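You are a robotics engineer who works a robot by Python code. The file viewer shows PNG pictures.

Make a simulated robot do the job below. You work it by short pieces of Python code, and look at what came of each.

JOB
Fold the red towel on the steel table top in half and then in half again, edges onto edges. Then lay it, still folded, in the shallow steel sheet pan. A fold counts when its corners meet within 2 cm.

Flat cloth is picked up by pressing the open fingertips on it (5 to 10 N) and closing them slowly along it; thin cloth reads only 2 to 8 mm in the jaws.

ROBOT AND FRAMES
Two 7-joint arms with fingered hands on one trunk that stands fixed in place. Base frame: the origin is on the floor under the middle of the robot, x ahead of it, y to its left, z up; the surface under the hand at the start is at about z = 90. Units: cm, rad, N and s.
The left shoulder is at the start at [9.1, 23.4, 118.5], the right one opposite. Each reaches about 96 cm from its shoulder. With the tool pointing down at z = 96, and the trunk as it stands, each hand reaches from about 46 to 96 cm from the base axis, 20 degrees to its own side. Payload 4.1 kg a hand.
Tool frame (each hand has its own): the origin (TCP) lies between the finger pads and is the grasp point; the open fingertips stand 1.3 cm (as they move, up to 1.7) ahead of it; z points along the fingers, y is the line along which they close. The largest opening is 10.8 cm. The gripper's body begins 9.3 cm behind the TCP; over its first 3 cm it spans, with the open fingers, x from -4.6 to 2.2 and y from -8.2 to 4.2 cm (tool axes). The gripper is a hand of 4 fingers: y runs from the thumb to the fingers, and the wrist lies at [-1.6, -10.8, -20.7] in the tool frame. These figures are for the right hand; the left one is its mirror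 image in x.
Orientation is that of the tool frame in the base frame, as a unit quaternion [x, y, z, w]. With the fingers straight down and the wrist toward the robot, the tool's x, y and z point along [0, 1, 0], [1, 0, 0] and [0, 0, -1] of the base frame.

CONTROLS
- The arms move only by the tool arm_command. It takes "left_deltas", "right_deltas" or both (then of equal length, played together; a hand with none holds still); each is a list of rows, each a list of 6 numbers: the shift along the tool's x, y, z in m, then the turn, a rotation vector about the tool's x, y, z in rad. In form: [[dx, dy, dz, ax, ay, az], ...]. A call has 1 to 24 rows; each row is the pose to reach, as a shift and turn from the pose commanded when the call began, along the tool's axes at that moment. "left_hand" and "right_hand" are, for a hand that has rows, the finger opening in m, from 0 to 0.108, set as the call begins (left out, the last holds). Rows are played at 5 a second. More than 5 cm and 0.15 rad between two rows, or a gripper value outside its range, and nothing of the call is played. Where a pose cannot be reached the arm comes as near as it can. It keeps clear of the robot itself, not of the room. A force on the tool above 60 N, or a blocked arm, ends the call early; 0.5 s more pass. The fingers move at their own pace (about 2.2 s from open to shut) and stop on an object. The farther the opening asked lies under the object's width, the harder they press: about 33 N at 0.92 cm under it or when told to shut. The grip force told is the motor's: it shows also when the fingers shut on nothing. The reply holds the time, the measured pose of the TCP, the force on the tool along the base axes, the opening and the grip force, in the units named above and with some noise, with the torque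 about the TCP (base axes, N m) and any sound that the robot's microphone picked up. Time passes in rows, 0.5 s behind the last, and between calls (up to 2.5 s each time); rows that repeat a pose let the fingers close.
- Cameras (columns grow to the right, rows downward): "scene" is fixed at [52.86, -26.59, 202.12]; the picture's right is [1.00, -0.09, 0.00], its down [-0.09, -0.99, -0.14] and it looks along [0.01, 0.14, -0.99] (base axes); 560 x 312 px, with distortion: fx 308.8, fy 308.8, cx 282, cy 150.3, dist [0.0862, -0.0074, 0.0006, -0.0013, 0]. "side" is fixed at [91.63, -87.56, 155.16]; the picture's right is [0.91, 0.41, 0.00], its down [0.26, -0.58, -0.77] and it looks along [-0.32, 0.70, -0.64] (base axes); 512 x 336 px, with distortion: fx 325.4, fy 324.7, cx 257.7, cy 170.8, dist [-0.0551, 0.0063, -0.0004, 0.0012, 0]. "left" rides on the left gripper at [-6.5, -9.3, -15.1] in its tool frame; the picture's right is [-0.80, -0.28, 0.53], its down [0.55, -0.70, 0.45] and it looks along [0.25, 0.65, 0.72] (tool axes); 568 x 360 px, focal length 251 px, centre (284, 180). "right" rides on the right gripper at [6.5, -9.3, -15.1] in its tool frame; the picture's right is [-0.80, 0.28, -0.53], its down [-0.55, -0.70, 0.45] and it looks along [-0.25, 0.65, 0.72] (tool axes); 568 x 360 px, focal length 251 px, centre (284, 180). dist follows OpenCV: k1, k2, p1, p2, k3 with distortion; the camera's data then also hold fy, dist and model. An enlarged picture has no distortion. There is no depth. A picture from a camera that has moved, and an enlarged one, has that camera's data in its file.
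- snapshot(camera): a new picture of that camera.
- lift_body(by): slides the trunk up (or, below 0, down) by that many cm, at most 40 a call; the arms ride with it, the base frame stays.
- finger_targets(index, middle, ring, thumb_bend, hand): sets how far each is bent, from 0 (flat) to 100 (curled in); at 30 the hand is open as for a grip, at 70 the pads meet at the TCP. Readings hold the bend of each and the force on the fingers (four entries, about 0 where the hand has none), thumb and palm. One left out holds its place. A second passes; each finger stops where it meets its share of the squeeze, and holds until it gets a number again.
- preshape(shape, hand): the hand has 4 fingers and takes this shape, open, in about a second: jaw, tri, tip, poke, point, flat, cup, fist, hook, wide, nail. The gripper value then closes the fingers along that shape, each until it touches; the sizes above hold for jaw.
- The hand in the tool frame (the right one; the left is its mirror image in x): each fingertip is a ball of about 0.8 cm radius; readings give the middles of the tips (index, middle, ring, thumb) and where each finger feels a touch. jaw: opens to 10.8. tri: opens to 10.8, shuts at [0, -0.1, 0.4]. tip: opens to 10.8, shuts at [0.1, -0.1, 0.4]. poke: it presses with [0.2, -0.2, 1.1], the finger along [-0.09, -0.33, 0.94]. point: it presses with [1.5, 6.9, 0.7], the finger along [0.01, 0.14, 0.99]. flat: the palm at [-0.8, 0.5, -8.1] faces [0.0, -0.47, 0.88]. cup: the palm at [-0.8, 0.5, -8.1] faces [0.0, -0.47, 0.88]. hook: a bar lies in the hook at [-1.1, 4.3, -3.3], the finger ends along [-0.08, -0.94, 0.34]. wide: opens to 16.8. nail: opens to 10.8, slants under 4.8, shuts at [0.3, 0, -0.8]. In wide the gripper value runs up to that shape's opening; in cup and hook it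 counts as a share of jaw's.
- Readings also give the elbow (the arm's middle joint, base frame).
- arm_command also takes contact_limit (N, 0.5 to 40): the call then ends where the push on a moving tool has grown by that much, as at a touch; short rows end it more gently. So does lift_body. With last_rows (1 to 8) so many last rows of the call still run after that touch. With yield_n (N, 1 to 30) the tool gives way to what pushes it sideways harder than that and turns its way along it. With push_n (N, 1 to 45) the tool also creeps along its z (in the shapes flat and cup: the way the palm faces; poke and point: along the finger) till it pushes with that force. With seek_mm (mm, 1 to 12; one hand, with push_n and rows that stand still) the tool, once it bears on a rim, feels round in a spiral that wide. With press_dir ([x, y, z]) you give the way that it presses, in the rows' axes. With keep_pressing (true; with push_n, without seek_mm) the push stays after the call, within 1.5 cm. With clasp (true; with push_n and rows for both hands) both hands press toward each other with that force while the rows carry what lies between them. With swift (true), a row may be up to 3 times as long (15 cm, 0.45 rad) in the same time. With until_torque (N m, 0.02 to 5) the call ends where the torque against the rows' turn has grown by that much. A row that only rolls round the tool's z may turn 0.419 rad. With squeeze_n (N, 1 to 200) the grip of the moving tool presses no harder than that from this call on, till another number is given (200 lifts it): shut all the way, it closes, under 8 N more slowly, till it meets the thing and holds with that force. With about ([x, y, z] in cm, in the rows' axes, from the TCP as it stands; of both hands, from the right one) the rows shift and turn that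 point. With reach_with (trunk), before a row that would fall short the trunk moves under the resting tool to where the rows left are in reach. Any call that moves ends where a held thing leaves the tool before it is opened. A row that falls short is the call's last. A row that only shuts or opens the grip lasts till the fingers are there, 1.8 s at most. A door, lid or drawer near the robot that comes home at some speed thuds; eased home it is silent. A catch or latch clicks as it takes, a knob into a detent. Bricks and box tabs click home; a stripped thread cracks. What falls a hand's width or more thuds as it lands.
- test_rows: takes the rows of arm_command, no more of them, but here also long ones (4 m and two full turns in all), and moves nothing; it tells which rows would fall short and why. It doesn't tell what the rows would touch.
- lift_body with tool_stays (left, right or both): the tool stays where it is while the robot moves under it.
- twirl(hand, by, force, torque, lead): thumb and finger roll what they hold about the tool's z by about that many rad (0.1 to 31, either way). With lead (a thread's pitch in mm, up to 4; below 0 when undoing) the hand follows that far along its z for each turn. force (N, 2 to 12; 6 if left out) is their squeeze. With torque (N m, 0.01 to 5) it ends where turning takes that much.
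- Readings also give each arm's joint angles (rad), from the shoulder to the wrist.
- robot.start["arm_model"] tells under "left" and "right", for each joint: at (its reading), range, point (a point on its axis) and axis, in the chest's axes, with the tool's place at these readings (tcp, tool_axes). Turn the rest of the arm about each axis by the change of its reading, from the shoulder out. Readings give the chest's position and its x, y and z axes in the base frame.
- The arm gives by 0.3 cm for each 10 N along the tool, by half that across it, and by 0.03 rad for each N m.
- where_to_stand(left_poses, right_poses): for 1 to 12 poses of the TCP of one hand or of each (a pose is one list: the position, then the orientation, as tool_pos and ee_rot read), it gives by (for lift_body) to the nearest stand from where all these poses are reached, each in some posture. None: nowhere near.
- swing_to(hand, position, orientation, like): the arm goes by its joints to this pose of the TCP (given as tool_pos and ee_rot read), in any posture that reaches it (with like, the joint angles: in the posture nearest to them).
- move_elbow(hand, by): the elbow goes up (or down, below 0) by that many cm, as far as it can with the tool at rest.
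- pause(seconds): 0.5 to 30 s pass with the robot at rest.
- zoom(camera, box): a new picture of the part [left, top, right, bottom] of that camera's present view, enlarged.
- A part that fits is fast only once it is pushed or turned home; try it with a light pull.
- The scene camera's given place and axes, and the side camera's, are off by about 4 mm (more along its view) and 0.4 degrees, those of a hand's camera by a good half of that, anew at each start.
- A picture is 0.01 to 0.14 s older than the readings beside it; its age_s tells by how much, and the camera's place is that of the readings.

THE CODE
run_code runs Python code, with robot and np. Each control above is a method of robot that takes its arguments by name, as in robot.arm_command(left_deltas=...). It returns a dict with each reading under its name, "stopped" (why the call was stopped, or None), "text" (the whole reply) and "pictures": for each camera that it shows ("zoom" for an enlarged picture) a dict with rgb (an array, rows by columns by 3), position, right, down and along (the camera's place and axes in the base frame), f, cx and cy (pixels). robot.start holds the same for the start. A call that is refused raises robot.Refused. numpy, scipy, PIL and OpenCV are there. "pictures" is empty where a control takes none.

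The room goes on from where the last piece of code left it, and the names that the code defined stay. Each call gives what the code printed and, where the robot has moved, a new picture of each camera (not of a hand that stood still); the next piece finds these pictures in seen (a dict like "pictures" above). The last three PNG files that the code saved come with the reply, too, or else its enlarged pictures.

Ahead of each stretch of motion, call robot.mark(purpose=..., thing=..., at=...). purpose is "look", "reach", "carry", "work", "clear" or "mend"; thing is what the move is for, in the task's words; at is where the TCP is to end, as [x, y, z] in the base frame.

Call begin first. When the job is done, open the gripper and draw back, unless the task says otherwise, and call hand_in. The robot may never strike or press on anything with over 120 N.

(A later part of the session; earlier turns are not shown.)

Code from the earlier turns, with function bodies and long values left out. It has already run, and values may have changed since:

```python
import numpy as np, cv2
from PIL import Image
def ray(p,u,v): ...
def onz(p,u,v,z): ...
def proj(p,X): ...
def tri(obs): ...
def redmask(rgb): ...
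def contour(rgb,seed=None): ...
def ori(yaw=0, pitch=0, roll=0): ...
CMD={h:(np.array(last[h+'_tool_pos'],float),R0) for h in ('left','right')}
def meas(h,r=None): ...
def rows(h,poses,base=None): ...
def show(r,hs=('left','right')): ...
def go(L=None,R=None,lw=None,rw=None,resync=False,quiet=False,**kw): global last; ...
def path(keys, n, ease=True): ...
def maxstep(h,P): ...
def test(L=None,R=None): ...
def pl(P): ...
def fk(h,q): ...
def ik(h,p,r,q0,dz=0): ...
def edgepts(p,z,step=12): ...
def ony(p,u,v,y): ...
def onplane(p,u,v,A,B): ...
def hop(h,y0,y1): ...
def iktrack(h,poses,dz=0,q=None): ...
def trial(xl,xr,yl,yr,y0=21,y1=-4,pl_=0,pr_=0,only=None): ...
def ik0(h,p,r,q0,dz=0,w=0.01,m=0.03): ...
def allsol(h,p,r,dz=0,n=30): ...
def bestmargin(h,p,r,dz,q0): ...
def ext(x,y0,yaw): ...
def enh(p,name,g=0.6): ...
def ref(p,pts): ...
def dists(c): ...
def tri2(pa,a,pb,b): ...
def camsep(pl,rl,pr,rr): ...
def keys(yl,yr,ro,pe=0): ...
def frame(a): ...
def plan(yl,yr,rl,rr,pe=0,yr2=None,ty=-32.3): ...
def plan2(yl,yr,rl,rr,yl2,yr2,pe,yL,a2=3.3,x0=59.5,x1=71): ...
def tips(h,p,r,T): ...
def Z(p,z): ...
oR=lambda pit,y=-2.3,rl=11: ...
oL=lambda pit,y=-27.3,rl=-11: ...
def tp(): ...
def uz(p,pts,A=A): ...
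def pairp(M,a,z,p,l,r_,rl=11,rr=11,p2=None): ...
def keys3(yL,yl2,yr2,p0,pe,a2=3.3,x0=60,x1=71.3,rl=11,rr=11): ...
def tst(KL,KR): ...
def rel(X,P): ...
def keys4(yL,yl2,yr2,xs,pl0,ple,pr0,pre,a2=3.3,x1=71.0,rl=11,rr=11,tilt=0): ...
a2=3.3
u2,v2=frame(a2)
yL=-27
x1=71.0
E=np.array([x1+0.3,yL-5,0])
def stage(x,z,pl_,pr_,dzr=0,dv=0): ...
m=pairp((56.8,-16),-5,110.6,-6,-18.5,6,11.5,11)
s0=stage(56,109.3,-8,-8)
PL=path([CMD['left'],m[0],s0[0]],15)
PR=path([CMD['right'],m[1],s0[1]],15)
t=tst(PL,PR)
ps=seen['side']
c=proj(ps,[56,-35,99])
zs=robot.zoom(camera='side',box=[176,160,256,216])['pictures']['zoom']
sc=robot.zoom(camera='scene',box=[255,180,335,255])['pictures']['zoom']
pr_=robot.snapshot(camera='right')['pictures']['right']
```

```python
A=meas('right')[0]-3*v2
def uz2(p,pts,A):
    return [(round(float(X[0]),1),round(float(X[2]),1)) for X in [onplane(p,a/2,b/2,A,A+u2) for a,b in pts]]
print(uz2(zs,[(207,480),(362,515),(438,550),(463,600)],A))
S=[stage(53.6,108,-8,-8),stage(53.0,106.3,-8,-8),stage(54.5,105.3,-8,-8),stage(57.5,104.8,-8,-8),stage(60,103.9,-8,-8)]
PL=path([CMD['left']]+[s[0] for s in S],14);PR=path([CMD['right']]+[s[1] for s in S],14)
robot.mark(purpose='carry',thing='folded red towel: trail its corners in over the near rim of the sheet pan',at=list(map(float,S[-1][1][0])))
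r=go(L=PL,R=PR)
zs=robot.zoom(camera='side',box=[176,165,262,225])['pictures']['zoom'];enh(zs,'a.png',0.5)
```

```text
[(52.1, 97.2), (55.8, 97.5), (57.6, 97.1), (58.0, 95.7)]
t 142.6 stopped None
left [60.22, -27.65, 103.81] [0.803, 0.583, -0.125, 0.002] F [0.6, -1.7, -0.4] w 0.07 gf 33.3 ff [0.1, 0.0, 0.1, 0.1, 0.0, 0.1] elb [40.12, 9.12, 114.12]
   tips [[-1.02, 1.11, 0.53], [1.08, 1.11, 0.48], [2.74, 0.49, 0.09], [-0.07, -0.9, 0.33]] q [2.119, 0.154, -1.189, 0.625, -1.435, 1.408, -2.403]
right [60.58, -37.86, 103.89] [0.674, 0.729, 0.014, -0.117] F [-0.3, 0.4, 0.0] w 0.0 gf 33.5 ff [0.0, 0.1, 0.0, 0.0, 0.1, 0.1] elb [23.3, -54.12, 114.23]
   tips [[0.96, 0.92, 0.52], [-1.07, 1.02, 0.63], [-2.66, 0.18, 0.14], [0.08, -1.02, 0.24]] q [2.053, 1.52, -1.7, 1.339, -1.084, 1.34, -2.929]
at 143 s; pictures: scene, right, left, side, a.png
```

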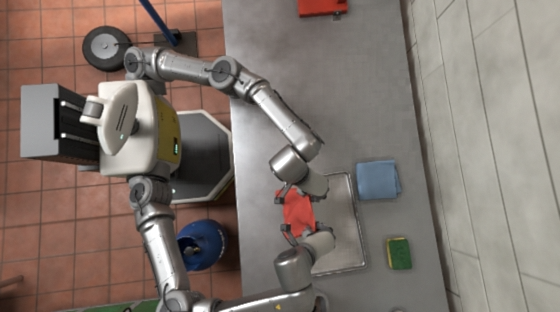

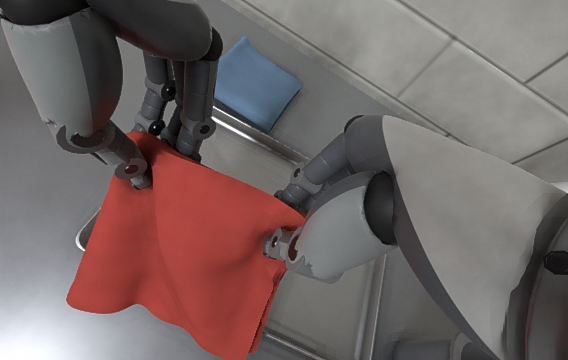

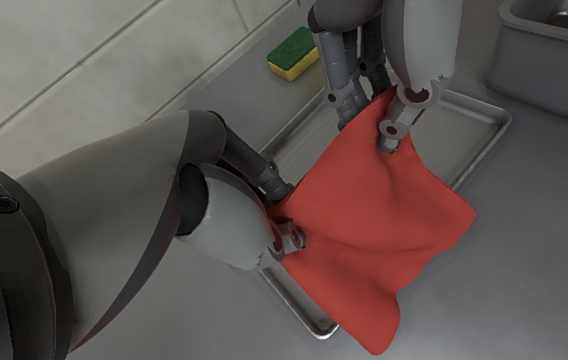

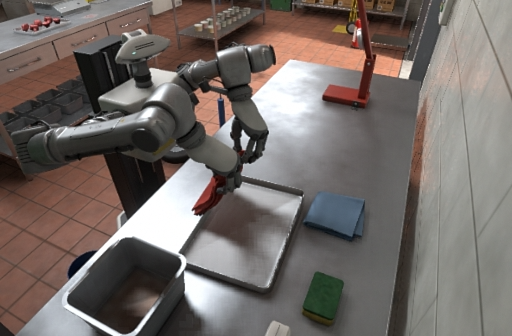

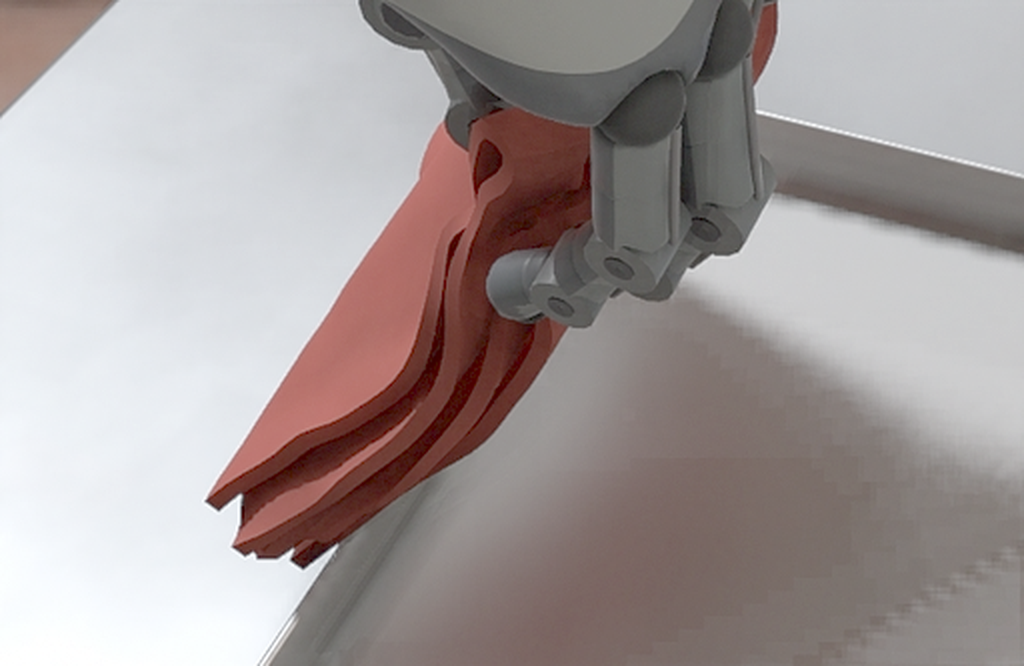

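```python
S=[stage(63,101.8,-7,-8),stage(66,98.8,-5.5,-8.5)]
PL=path([CMD['left']]+[s[0] for s in S],9);PR=path([CMD['right']]+[s[1] for s in S],9)
robot.mark(purpose='carry',thing='folded red towel: lay it into the sheet pan',at=list(map(float,S[-1][1][0])))
t=tst(PL,PR);print(t)
r=go(L=PL,R=PR)
zs=robot.zoom(camera='side',box=[186,178,272,238])['pictures']['zoom'];enh(zs,'a.png',0.5)
```

```text
every row is in reach
t 145.0 stopped None
left [66.02, -27.33, 98.59] [0.804, 0.583, -0.112, 0.022] F [-0.2, 0.0, 0.2] w 0.06 gf 33.0 ff [0.0, 0.0, 0.1, 0.1, 0.0, 0.0] elb [41.48, 8.08, 110.53]
   tips [[-1.02, 1.11, 0.53], [1.08, 1.11, 0.48], [2.74, 0.49, 0.09], [-0.11, -0.84, 0.28]] q [2.033, 0.11, -1.223, 0.524, -1.475, 1.292, -2.503]
right [66.72, -37.51, 98.7] [0.674, 0.729, 0.007, -0.119] F [-0.5, 0.4, 1.0] w 0.0 gf 33.0 ff [0.0, 0.0, 0.1, 0.0, 0.0, 0.0] elb [28.01, -52.36, 112.66]
   tips [[0.88, 0.77, 0.51], [-1.29, 0.79, 0.63], [-2.63, 0.11, -0.01], [0.08, -1.02, 0.24]] q [1.922, 1.403, -1.698, 1.216, -1.07, 1.241, -2.991]
at 145 s; pictures: scene, right, left, side, a.png
```

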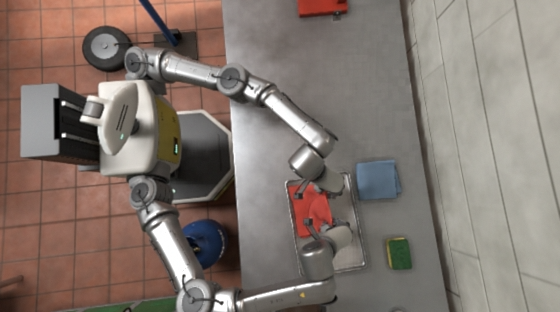

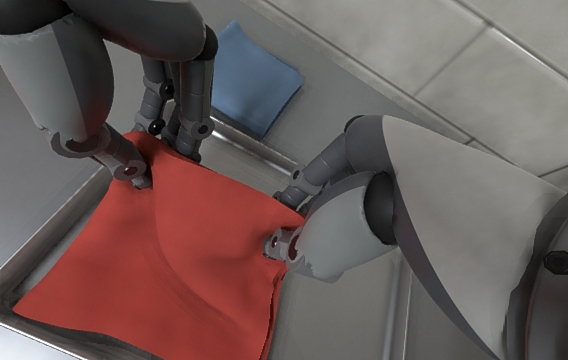

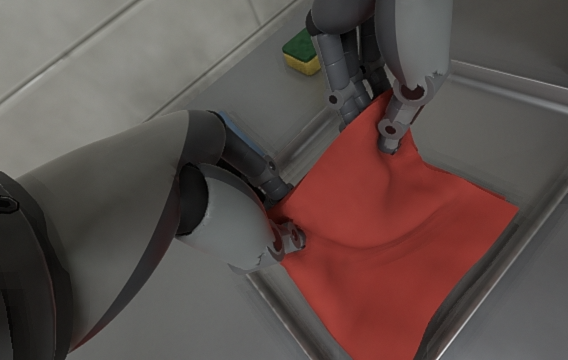

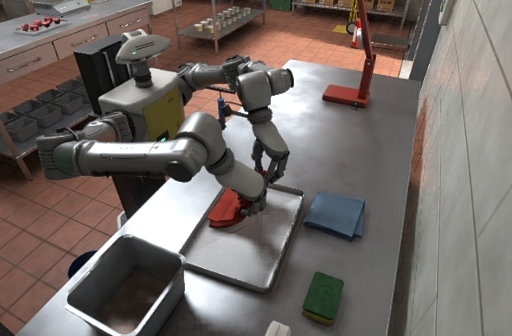

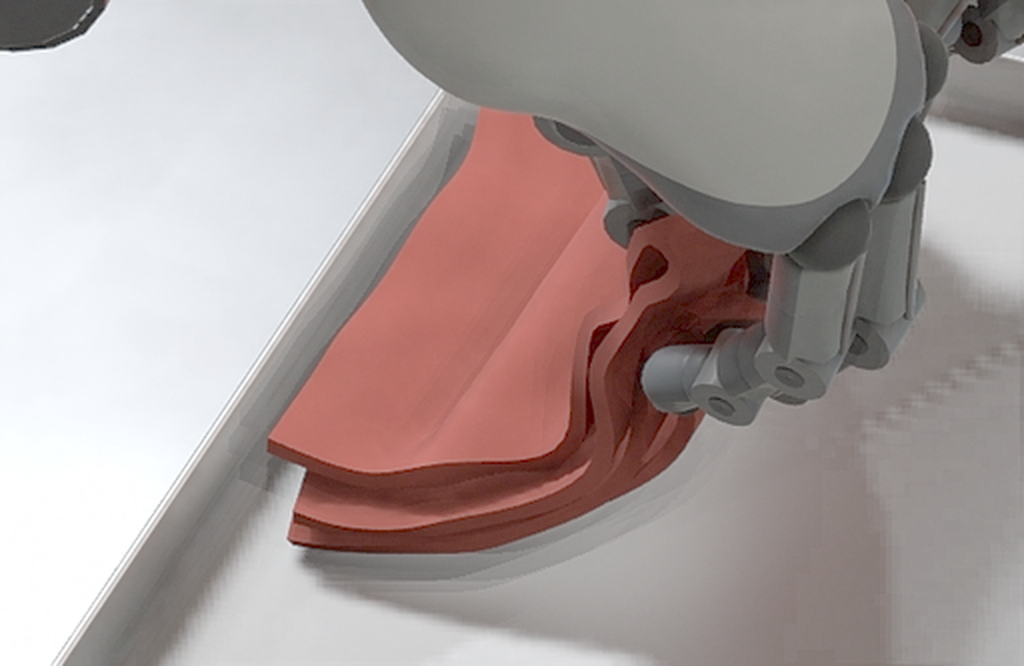

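```python
zs=robot.zoom(camera='side',box=[202,208,246,238])['pictures']['zoom'];enh(zs,'a.png',0.45)
zl=robot.zoom(camera='left',box=[440,160,550,240])['pictures']['zoom'];enh(zl,'b.png')
sc=robot.zoom(camera='scene',box=[280,175,360,250])['pictures']['zoom'];enh(sc,'c.png')
```

```text
at 145 s; pictures: a.png, b.png, c.png
```

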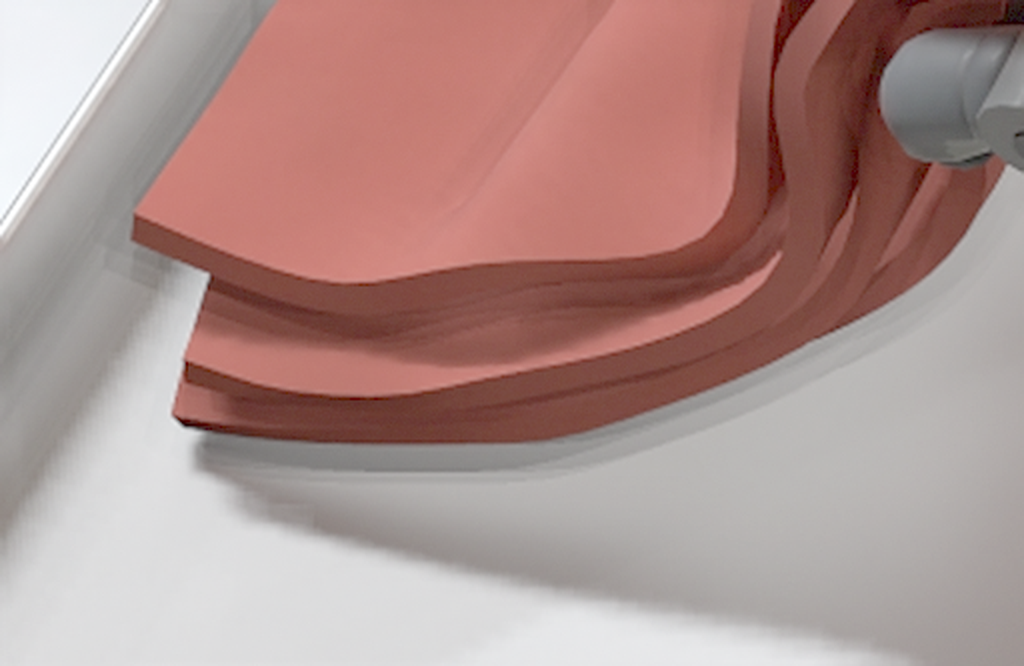

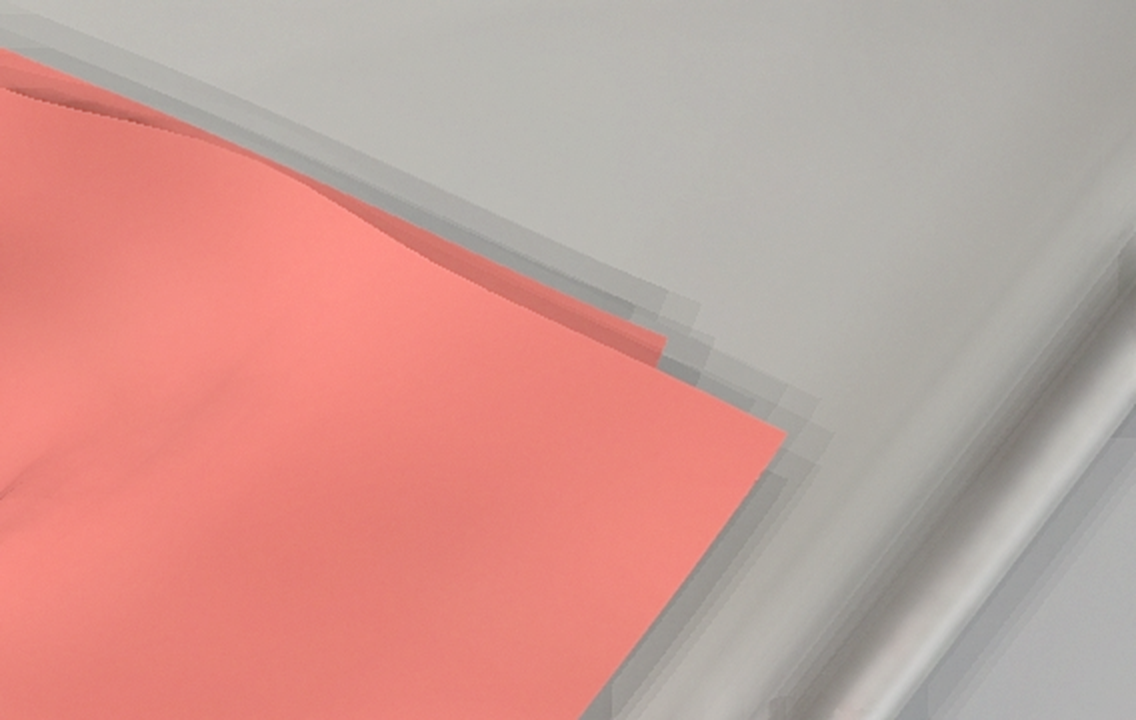

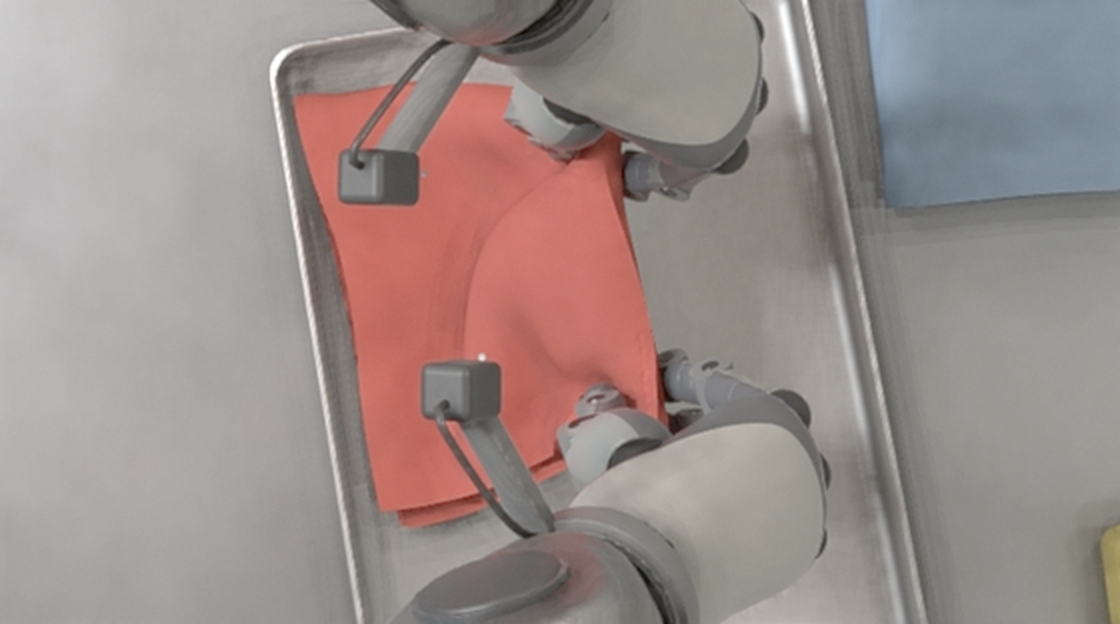

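```python
print('NL',tri2(zs,(134,215),zl,(788,433)),tri2(zs,(134,215),sc,(380,511)))
print('FL',tri2(zs,(186,362),zl,(667,338)),tri2(zs,(186,362),sc,(399,517)))
print('3rd',tri2(zs,(173,415),zl,(667,338)),tri2(zs,(173,415),sc,(403,526)))
for z in (90.7,91.3,92,92.7): print(z,np.round(ref(zs,[(134,215,z),(186,362,z),(173,415,z)]),2).tolist(),np.round(ref(sc,[(380,511,z),(403,526,z),(294,95,z)]),2).tolist())
z3=robot.zoom(camera='side',box=[206,218,226,231])['pictures']['zoom']
im=z3['rgb'].astype(float);im=np.clip(im/150,0,1)**0.7*255
Image.fromarray(im.astype(np.uint8)).resize((1024,672),Image.LANCZOS).save('a.png')
z4=robot.zoom(camera='scene',box=[292,226,322,243])['pictures']['zoom'];enh(z4,'b.png',0.8)
z5=robot.zoom(camera='right',box=[220,270,340,360])['pictures']['zoom'];enh(z5,'c.png',0.6)
```

```text
NL (array([ 56.81, -41.59,  93.05]), [0.17, 0.17]) (array([ 56.8 , -41.03,  92.6 ]), [0.49, 0.49])
FL (array([ 57.91, -42.49,  91.95]), [0.16, 0.16]) (array([ 57.63, -41.55,  90.96]), [0.49, 0.49])
3rd (array([ 57.9 , -42.84,  91.39]), [0.17, 0.17]) (array([ 57.74, -42.01,  90.56]), [0.54, 0.54])
90.7 [[55.31, -39.88], [57.08, -41.63], [57.36, -42.4]] [[57.28, -40.99], [58.17, -41.68], [55.35, -23.48]]
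91.3 [[55.65, -40.33], [57.4, -42.06], [57.68, -42.82]] [[57.25, -40.91], [58.14, -41.6], [55.34, -23.49]]
92 [[56.04, -40.85], [57.78, -42.56], [58.05, -43.31]] [[57.22, -40.82], [58.11, -41.51], [55.32, -23.51]]
92.7 [[56.44, -41.36], [58.15, -43.06], [58.42, -43.8]] [[57.2, -40.73], [58.07, -41.41], [55.31, -23.53]]
at 145 s; pictures: a.png, b.png, c.png
```

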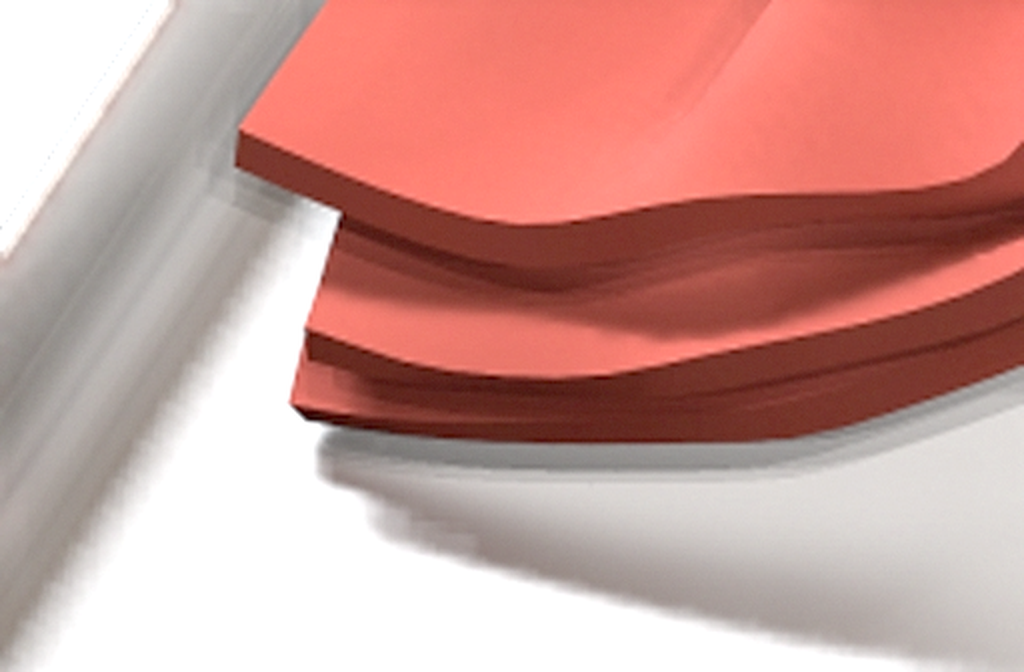

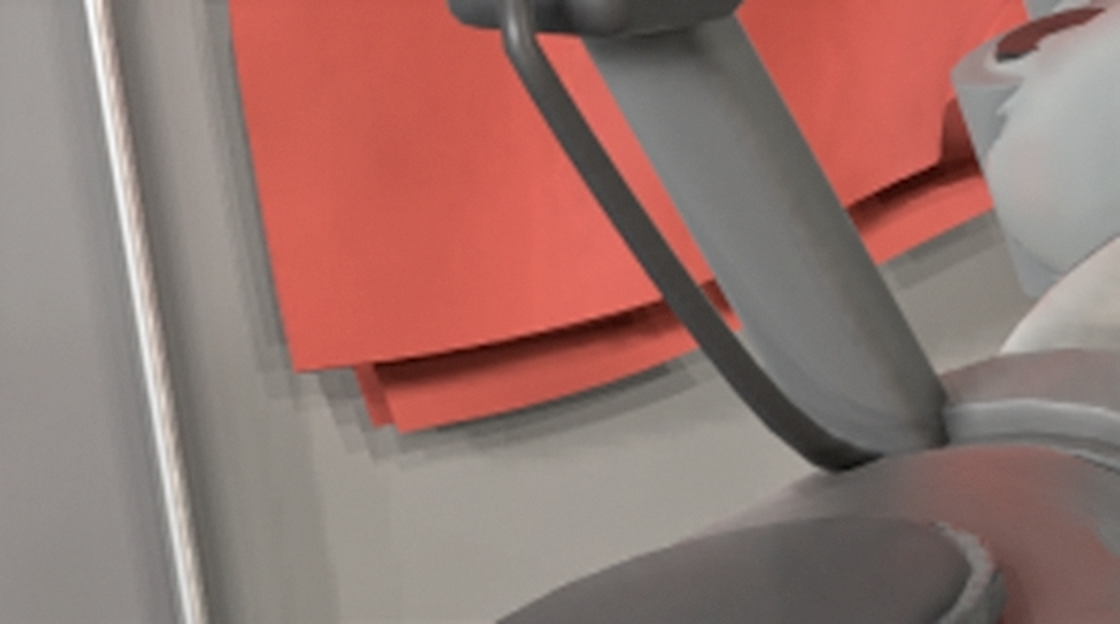

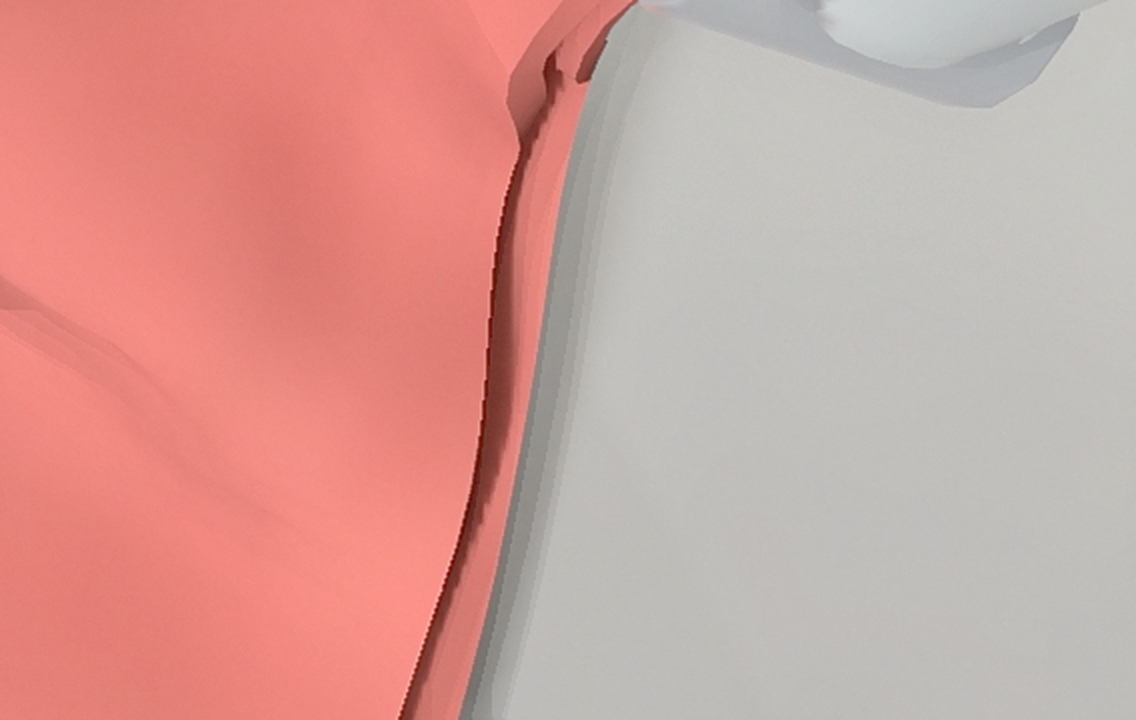

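```python
S=[stage(68.8,96.2,-4,-9),stage(71.2,93.2,-2.5,-9)]
PL=path([CMD['left']]+[s[0] for s in S],9);PR=path([CMD['right']]+[s[1] for s in S],9)
t=tst(PL,PR);print(t)
if t.startswith('every'):
    robot.mark(purpose='carry',thing='folded red towel: lay it into the sheet pan',at=list(map(float,S[-1][1][0])))
    r=go(L=PL,R=PR)
    zs=robot.zoom(camera='side',box=[200,190,286,246])['pictures']['zoom'];enh(zs,'a.png',0.5)
    sc=robot.zoom(camera='scene',box=[280,175,360,250])['pictures']['zoom'];enh(sc,'c.png')
```

```text
every row is in reach
t 147.5 stopped None
left [71.4, -27.03, 93.18] [0.806, 0.582, -0.099, 0.043] F [0.1, 0.4, -0.5] w 0.04 gf 32.7 ff [0.0, 0.0, 0.0, 0.0, 0.0, 0.1] elb [42.18, 6.51, 106.52]
   tips [[-1.02, 1.11, 0.53], [1.11, 1.05, 0.62], [2.74, 0.49, 0.09], [-0.11, -0.84, 0.28]] q [1.953, 0.037, -1.241, 0.368, -1.497, 1.168, -2.627]
right [71.79, -37.25, 93.15] [0.674, 0.728, 0.007, -0.123] F [0.2, -0.3, 1.1] w 0.0 gf 33.2 ff [0.1, 0.1, 0.1, 0.0, 0.0, 0.0] elb [33.43, -51.5, 105.34]
   tips [[0.99, 0.85, 0.54], [-1.4, 0.79, 0.55], [-2.63, 0.07, 0.03], [0.08, -1.02, 0.24]] q [1.553, 1.258, -1.203, 1.058, -1.325, 1.326, -3.0]
at 148 s; pictures: scene, right, left, side, a.png, c.png
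```

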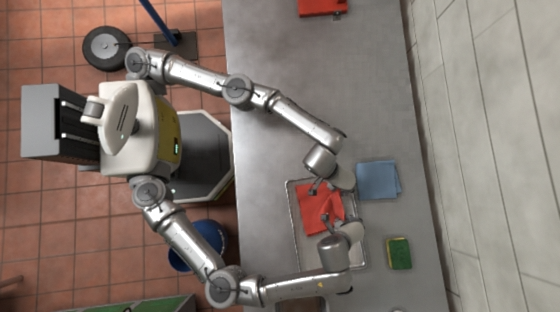

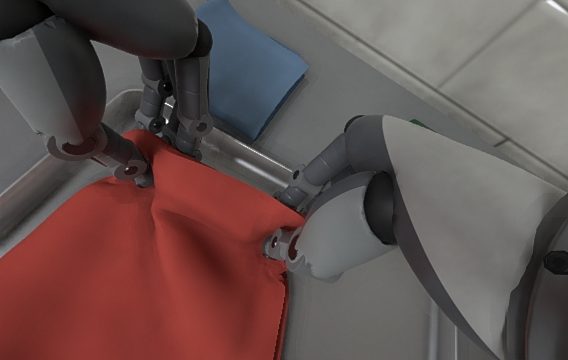

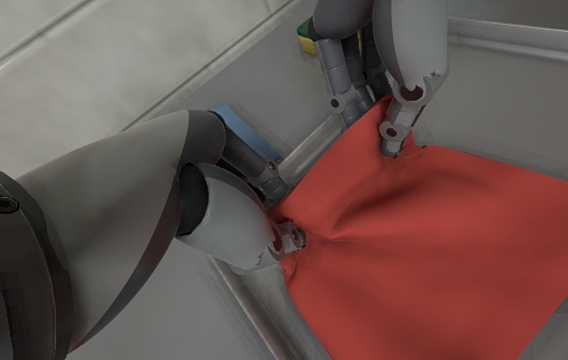

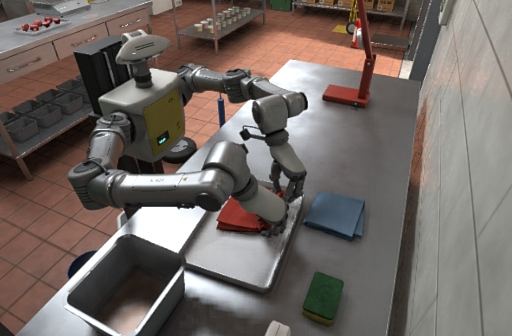

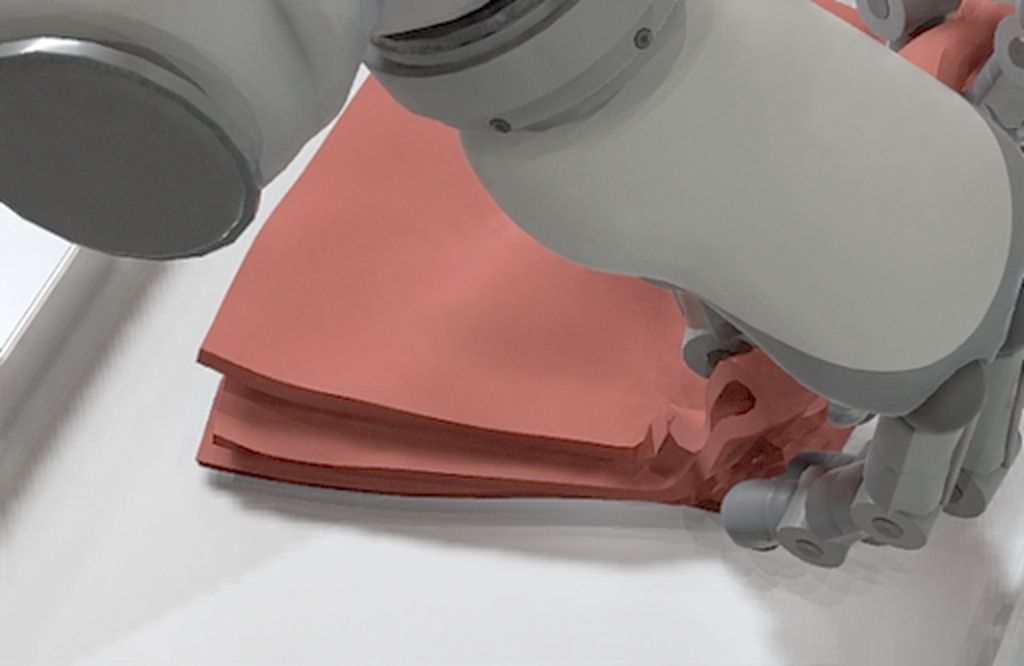

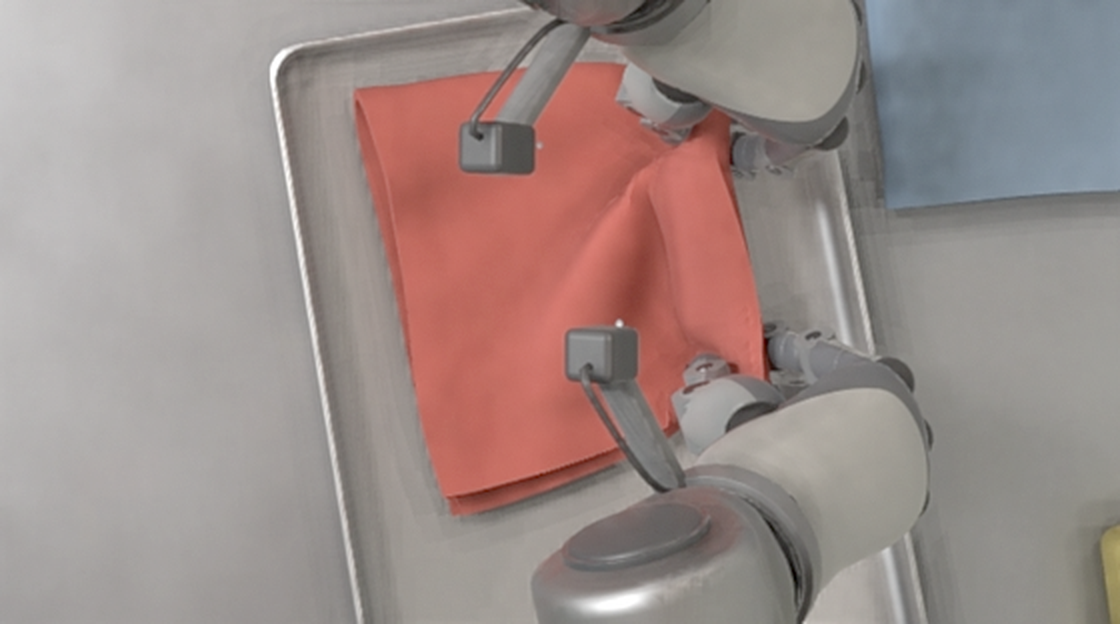

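```python
S=[stage(71.2+0.3*k,93.2+0.2*k,-2.5+1.3*k,-9+0.8*k) for k in range(1,6)]
PL=[s[0] for s in S];PR=[s[1] for s in S]
t=tst(PL,PR);print(t)
if t.startswith('every'):
    robot.mark(purpose='clear',thing='folded red towel: let go in the sheet pan',at=list(map(float,S[-1][1][0])))
    r=go(L=PL,R=PR,lw=5.0,rw=5.0)
    zs=robot.zoom(camera='side',box=[210,195,296,251])['pictures']['zoom'];enh(zs,'a.png',0.5)
    sc=robot.zoom(camera='scene',box=[280,175,360,250])['pictures']['zoom'];enh(sc,'c.png')
```

```text
every row is in reach
t 149.2 stopped None
left [72.71, -26.98, 93.96] [0.81, 0.577, -0.065, 0.087] F [-0.1, -0.5, 0.2] w 5.2 gf 0.0 ff [0.0, 0.1, 0.0, 0.0, 0.0, 0.0] elb [42.97, 8.84, 107.29]
   tips [[-0.8, 3.35, 0.4], [0.97, 3.34, 0.47], [2.79, 3.3, -0.05], [0.26, -3.3, 0.34]] q [1.948, 0.101, -1.269, 0.499, -1.55, 1.066, -2.552]
right [73.39, -37.18, 94.05] [0.674, 0.731, 0.033, -0.099] F [0.4, 0.0, 0.7] w 5.1 gf 0.1 ff [0.0, 0.1, 0.0, 0.1, 0.0, 0.0] elb [34.87, -50.89, 102.65]
   tips [[0.79, 3.33, 0.34], [-0.98, 3.3, 0.37], [-2.78, 3.44, -0.01], [-0.24, -3.4, 0.3]] q [1.445, 1.21, -0.939, 1.037, -1.487, 1.372, -3.0]
at 149 s; pictures: scene, right, left, side, a.png, c.png
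```

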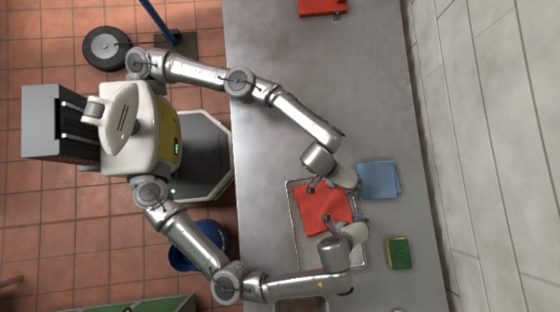

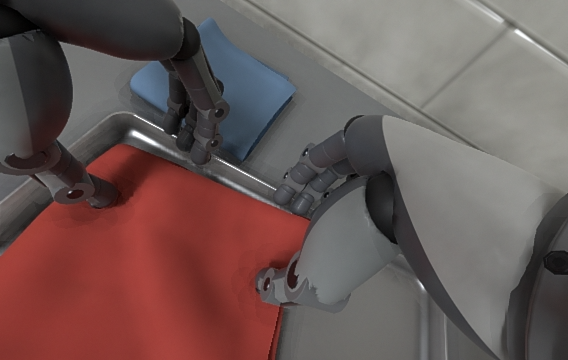

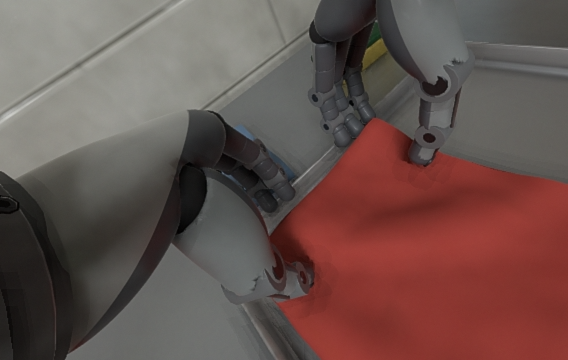

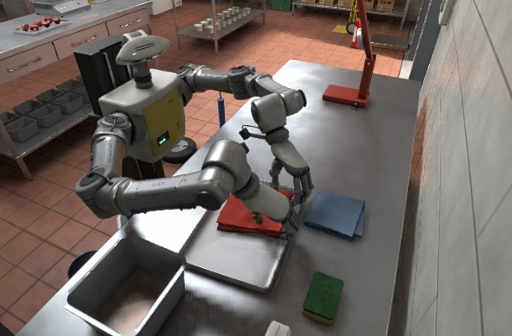

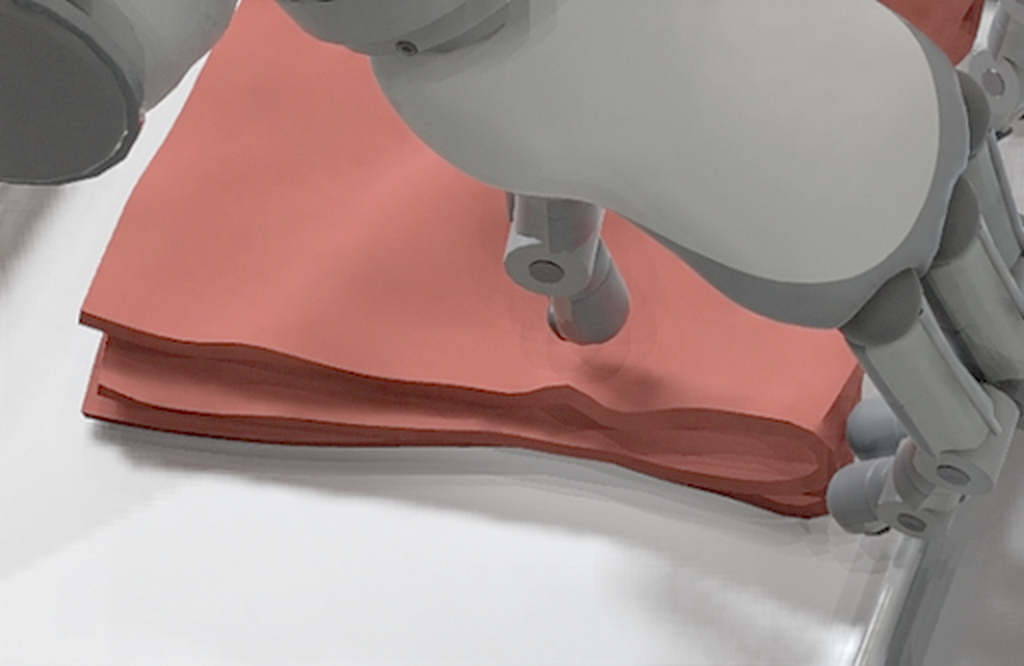

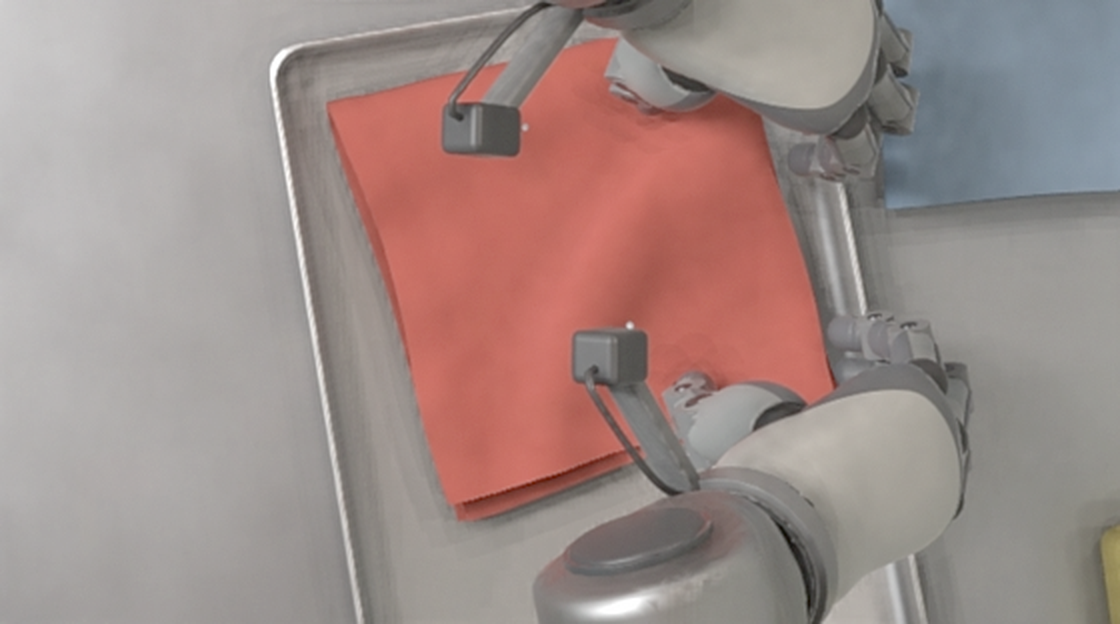

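```python
robot.mark(purpose='clear',thing='folded red towel in the sheet pan: hands straight up',at=[73.4,-37.2,117])
r=robot.lift_body(by=23);last=r;show(r);print(r['chest position'])
for h in ('left','right'): CMD[h]=meas(h)
zs=robot.zoom(camera='side',box=[210,185,306,248])['pictures']['zoom'];enh(zs,'a.png',0.5)
sc=robot.zoom(camera='scene',box=[280,175,360,250])['pictures']['zoom'];enh(sc,'c.png')
```

```text
t 152.4 stopped None
left [72.88, -27.03, 116.93] [0.81, 0.577, -0.065, 0.087] F [0.9, 0.2, -0.8] w 5.2 gf 0.2 ff [0.0, 0.1, 0.0, 0.0, 0.0, 0.1] elb [43.21, 9.18, 130.31]
   tips [[-0.8, 3.35, 0.4], [0.97, 3.34, 0.47], [2.79, 3.3, -0.05], [0.26, -3.3, 0.34]] q [1.937, 0.106, -1.269, 0.52, -1.564, 1.061, -2.536]
right [73.51, -37.28, 117.13] [0.674, 0.731, 0.033, -0.099] F [-1.1, 0.6, 0.2] w 5.1 gf 0.0 ff [0.0, 0.0, 0.0, 0.0, 0.1, 0.0] elb [34.52, -51.16, 125.52]
   tips [[0.79, 3.33, 0.34], [-0.98, 3.3, 0.37], [-2.78, 3.44, -0.01], [-0.24, -3.4, 0.3]] q [1.419, 1.206, -0.908, 1.049, -1.508, 1.374, -2.993]
[0.63, -0.32, 117.07]
at 152 s; pictures: scene, right, left, side, a.png, c.png
```

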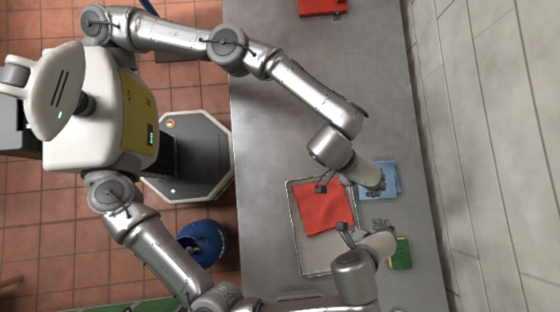

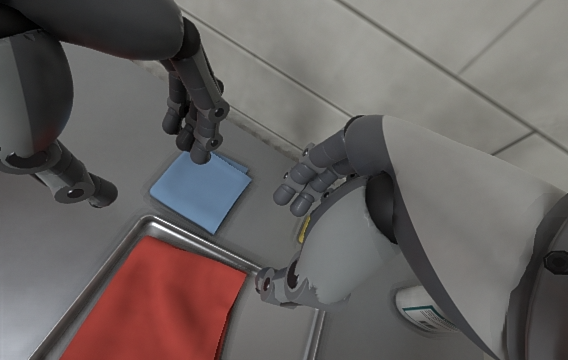

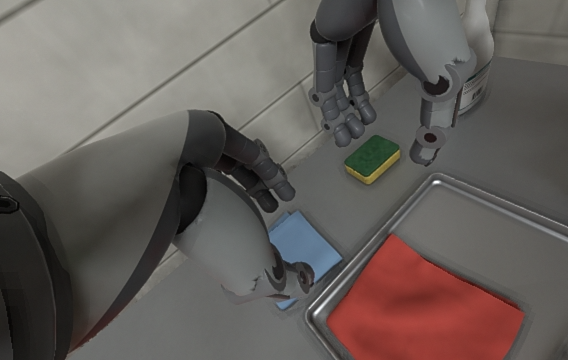

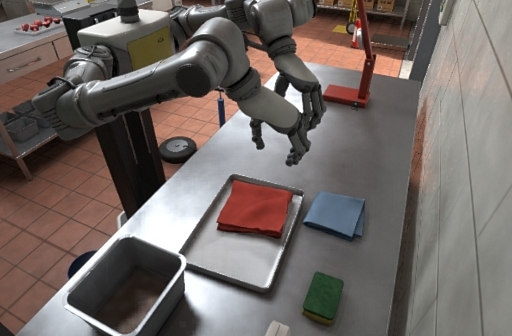

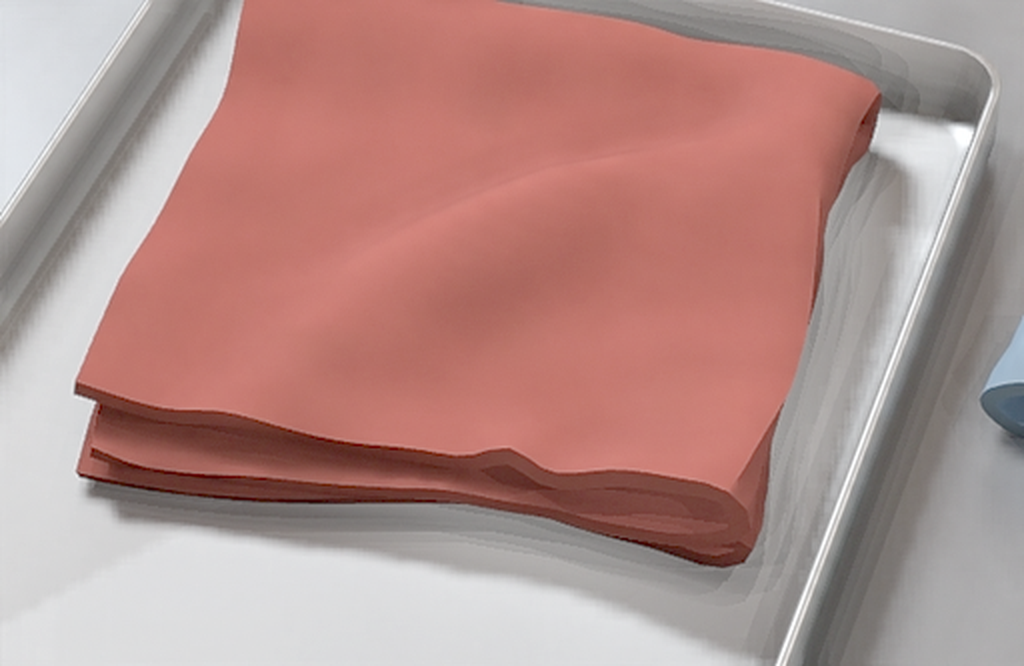

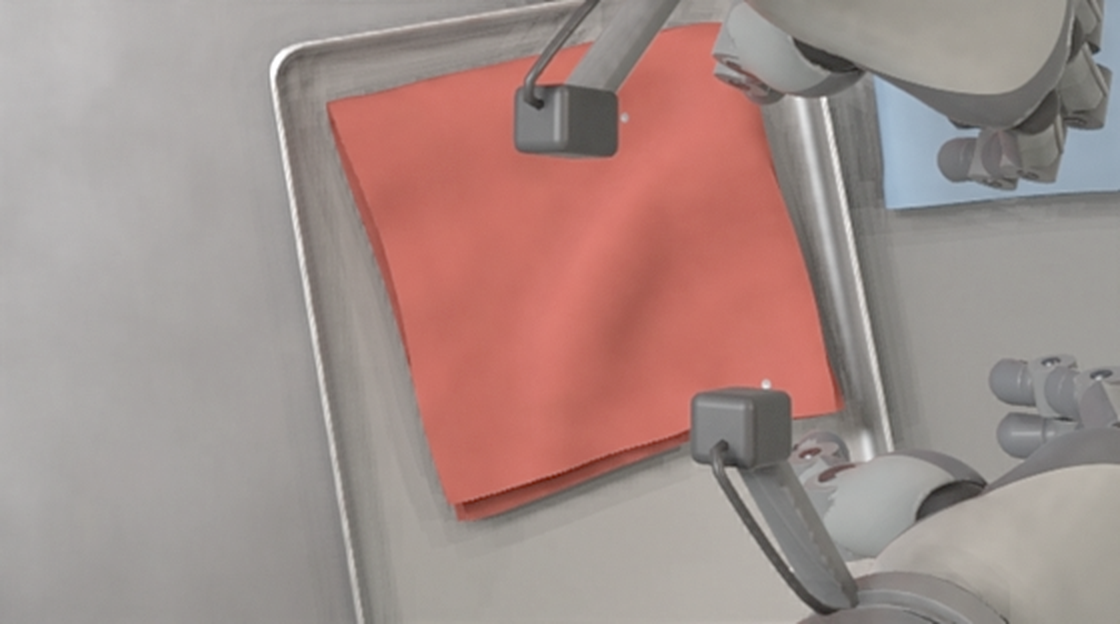

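```python
def avgzoom(cam,box,n=4):
    P=[robot.zoom(camera=cam,box=box)['pictures']['zoom'] for _ in range(n)]
    p=dict(P[0]);p['rgb']=np.mean([q['rgb'].astype(float) for q in P],0);return p
def sav(p,name,top=150,g=0.7):
    im=np.clip(p['rgb']/top,0,1)**g*255
    Image.fromarray(im.astype(np.uint8)).resize((im.shape[1]*2,im.shape[0]*2),Image.LANCZOS).save(name)
za=avgzoom('side',[212,205,297,261]);
im=np.clip(za['rgb'][70:230]/110,0,1)**0.75*255
Image.fromarray(im.astype(np.uint8)).resize((1536,480),Image.LANCZOS).save('a.png')
zb=avgzoom('side',[213,218,253,244]);sav(zb,'b.png',110)
zc=avgzoom('side',[248,222,288,248]);sav(zc,'c.png',110)
```

```text
at 152 s; pictures: a.png, b.png, c.png
```

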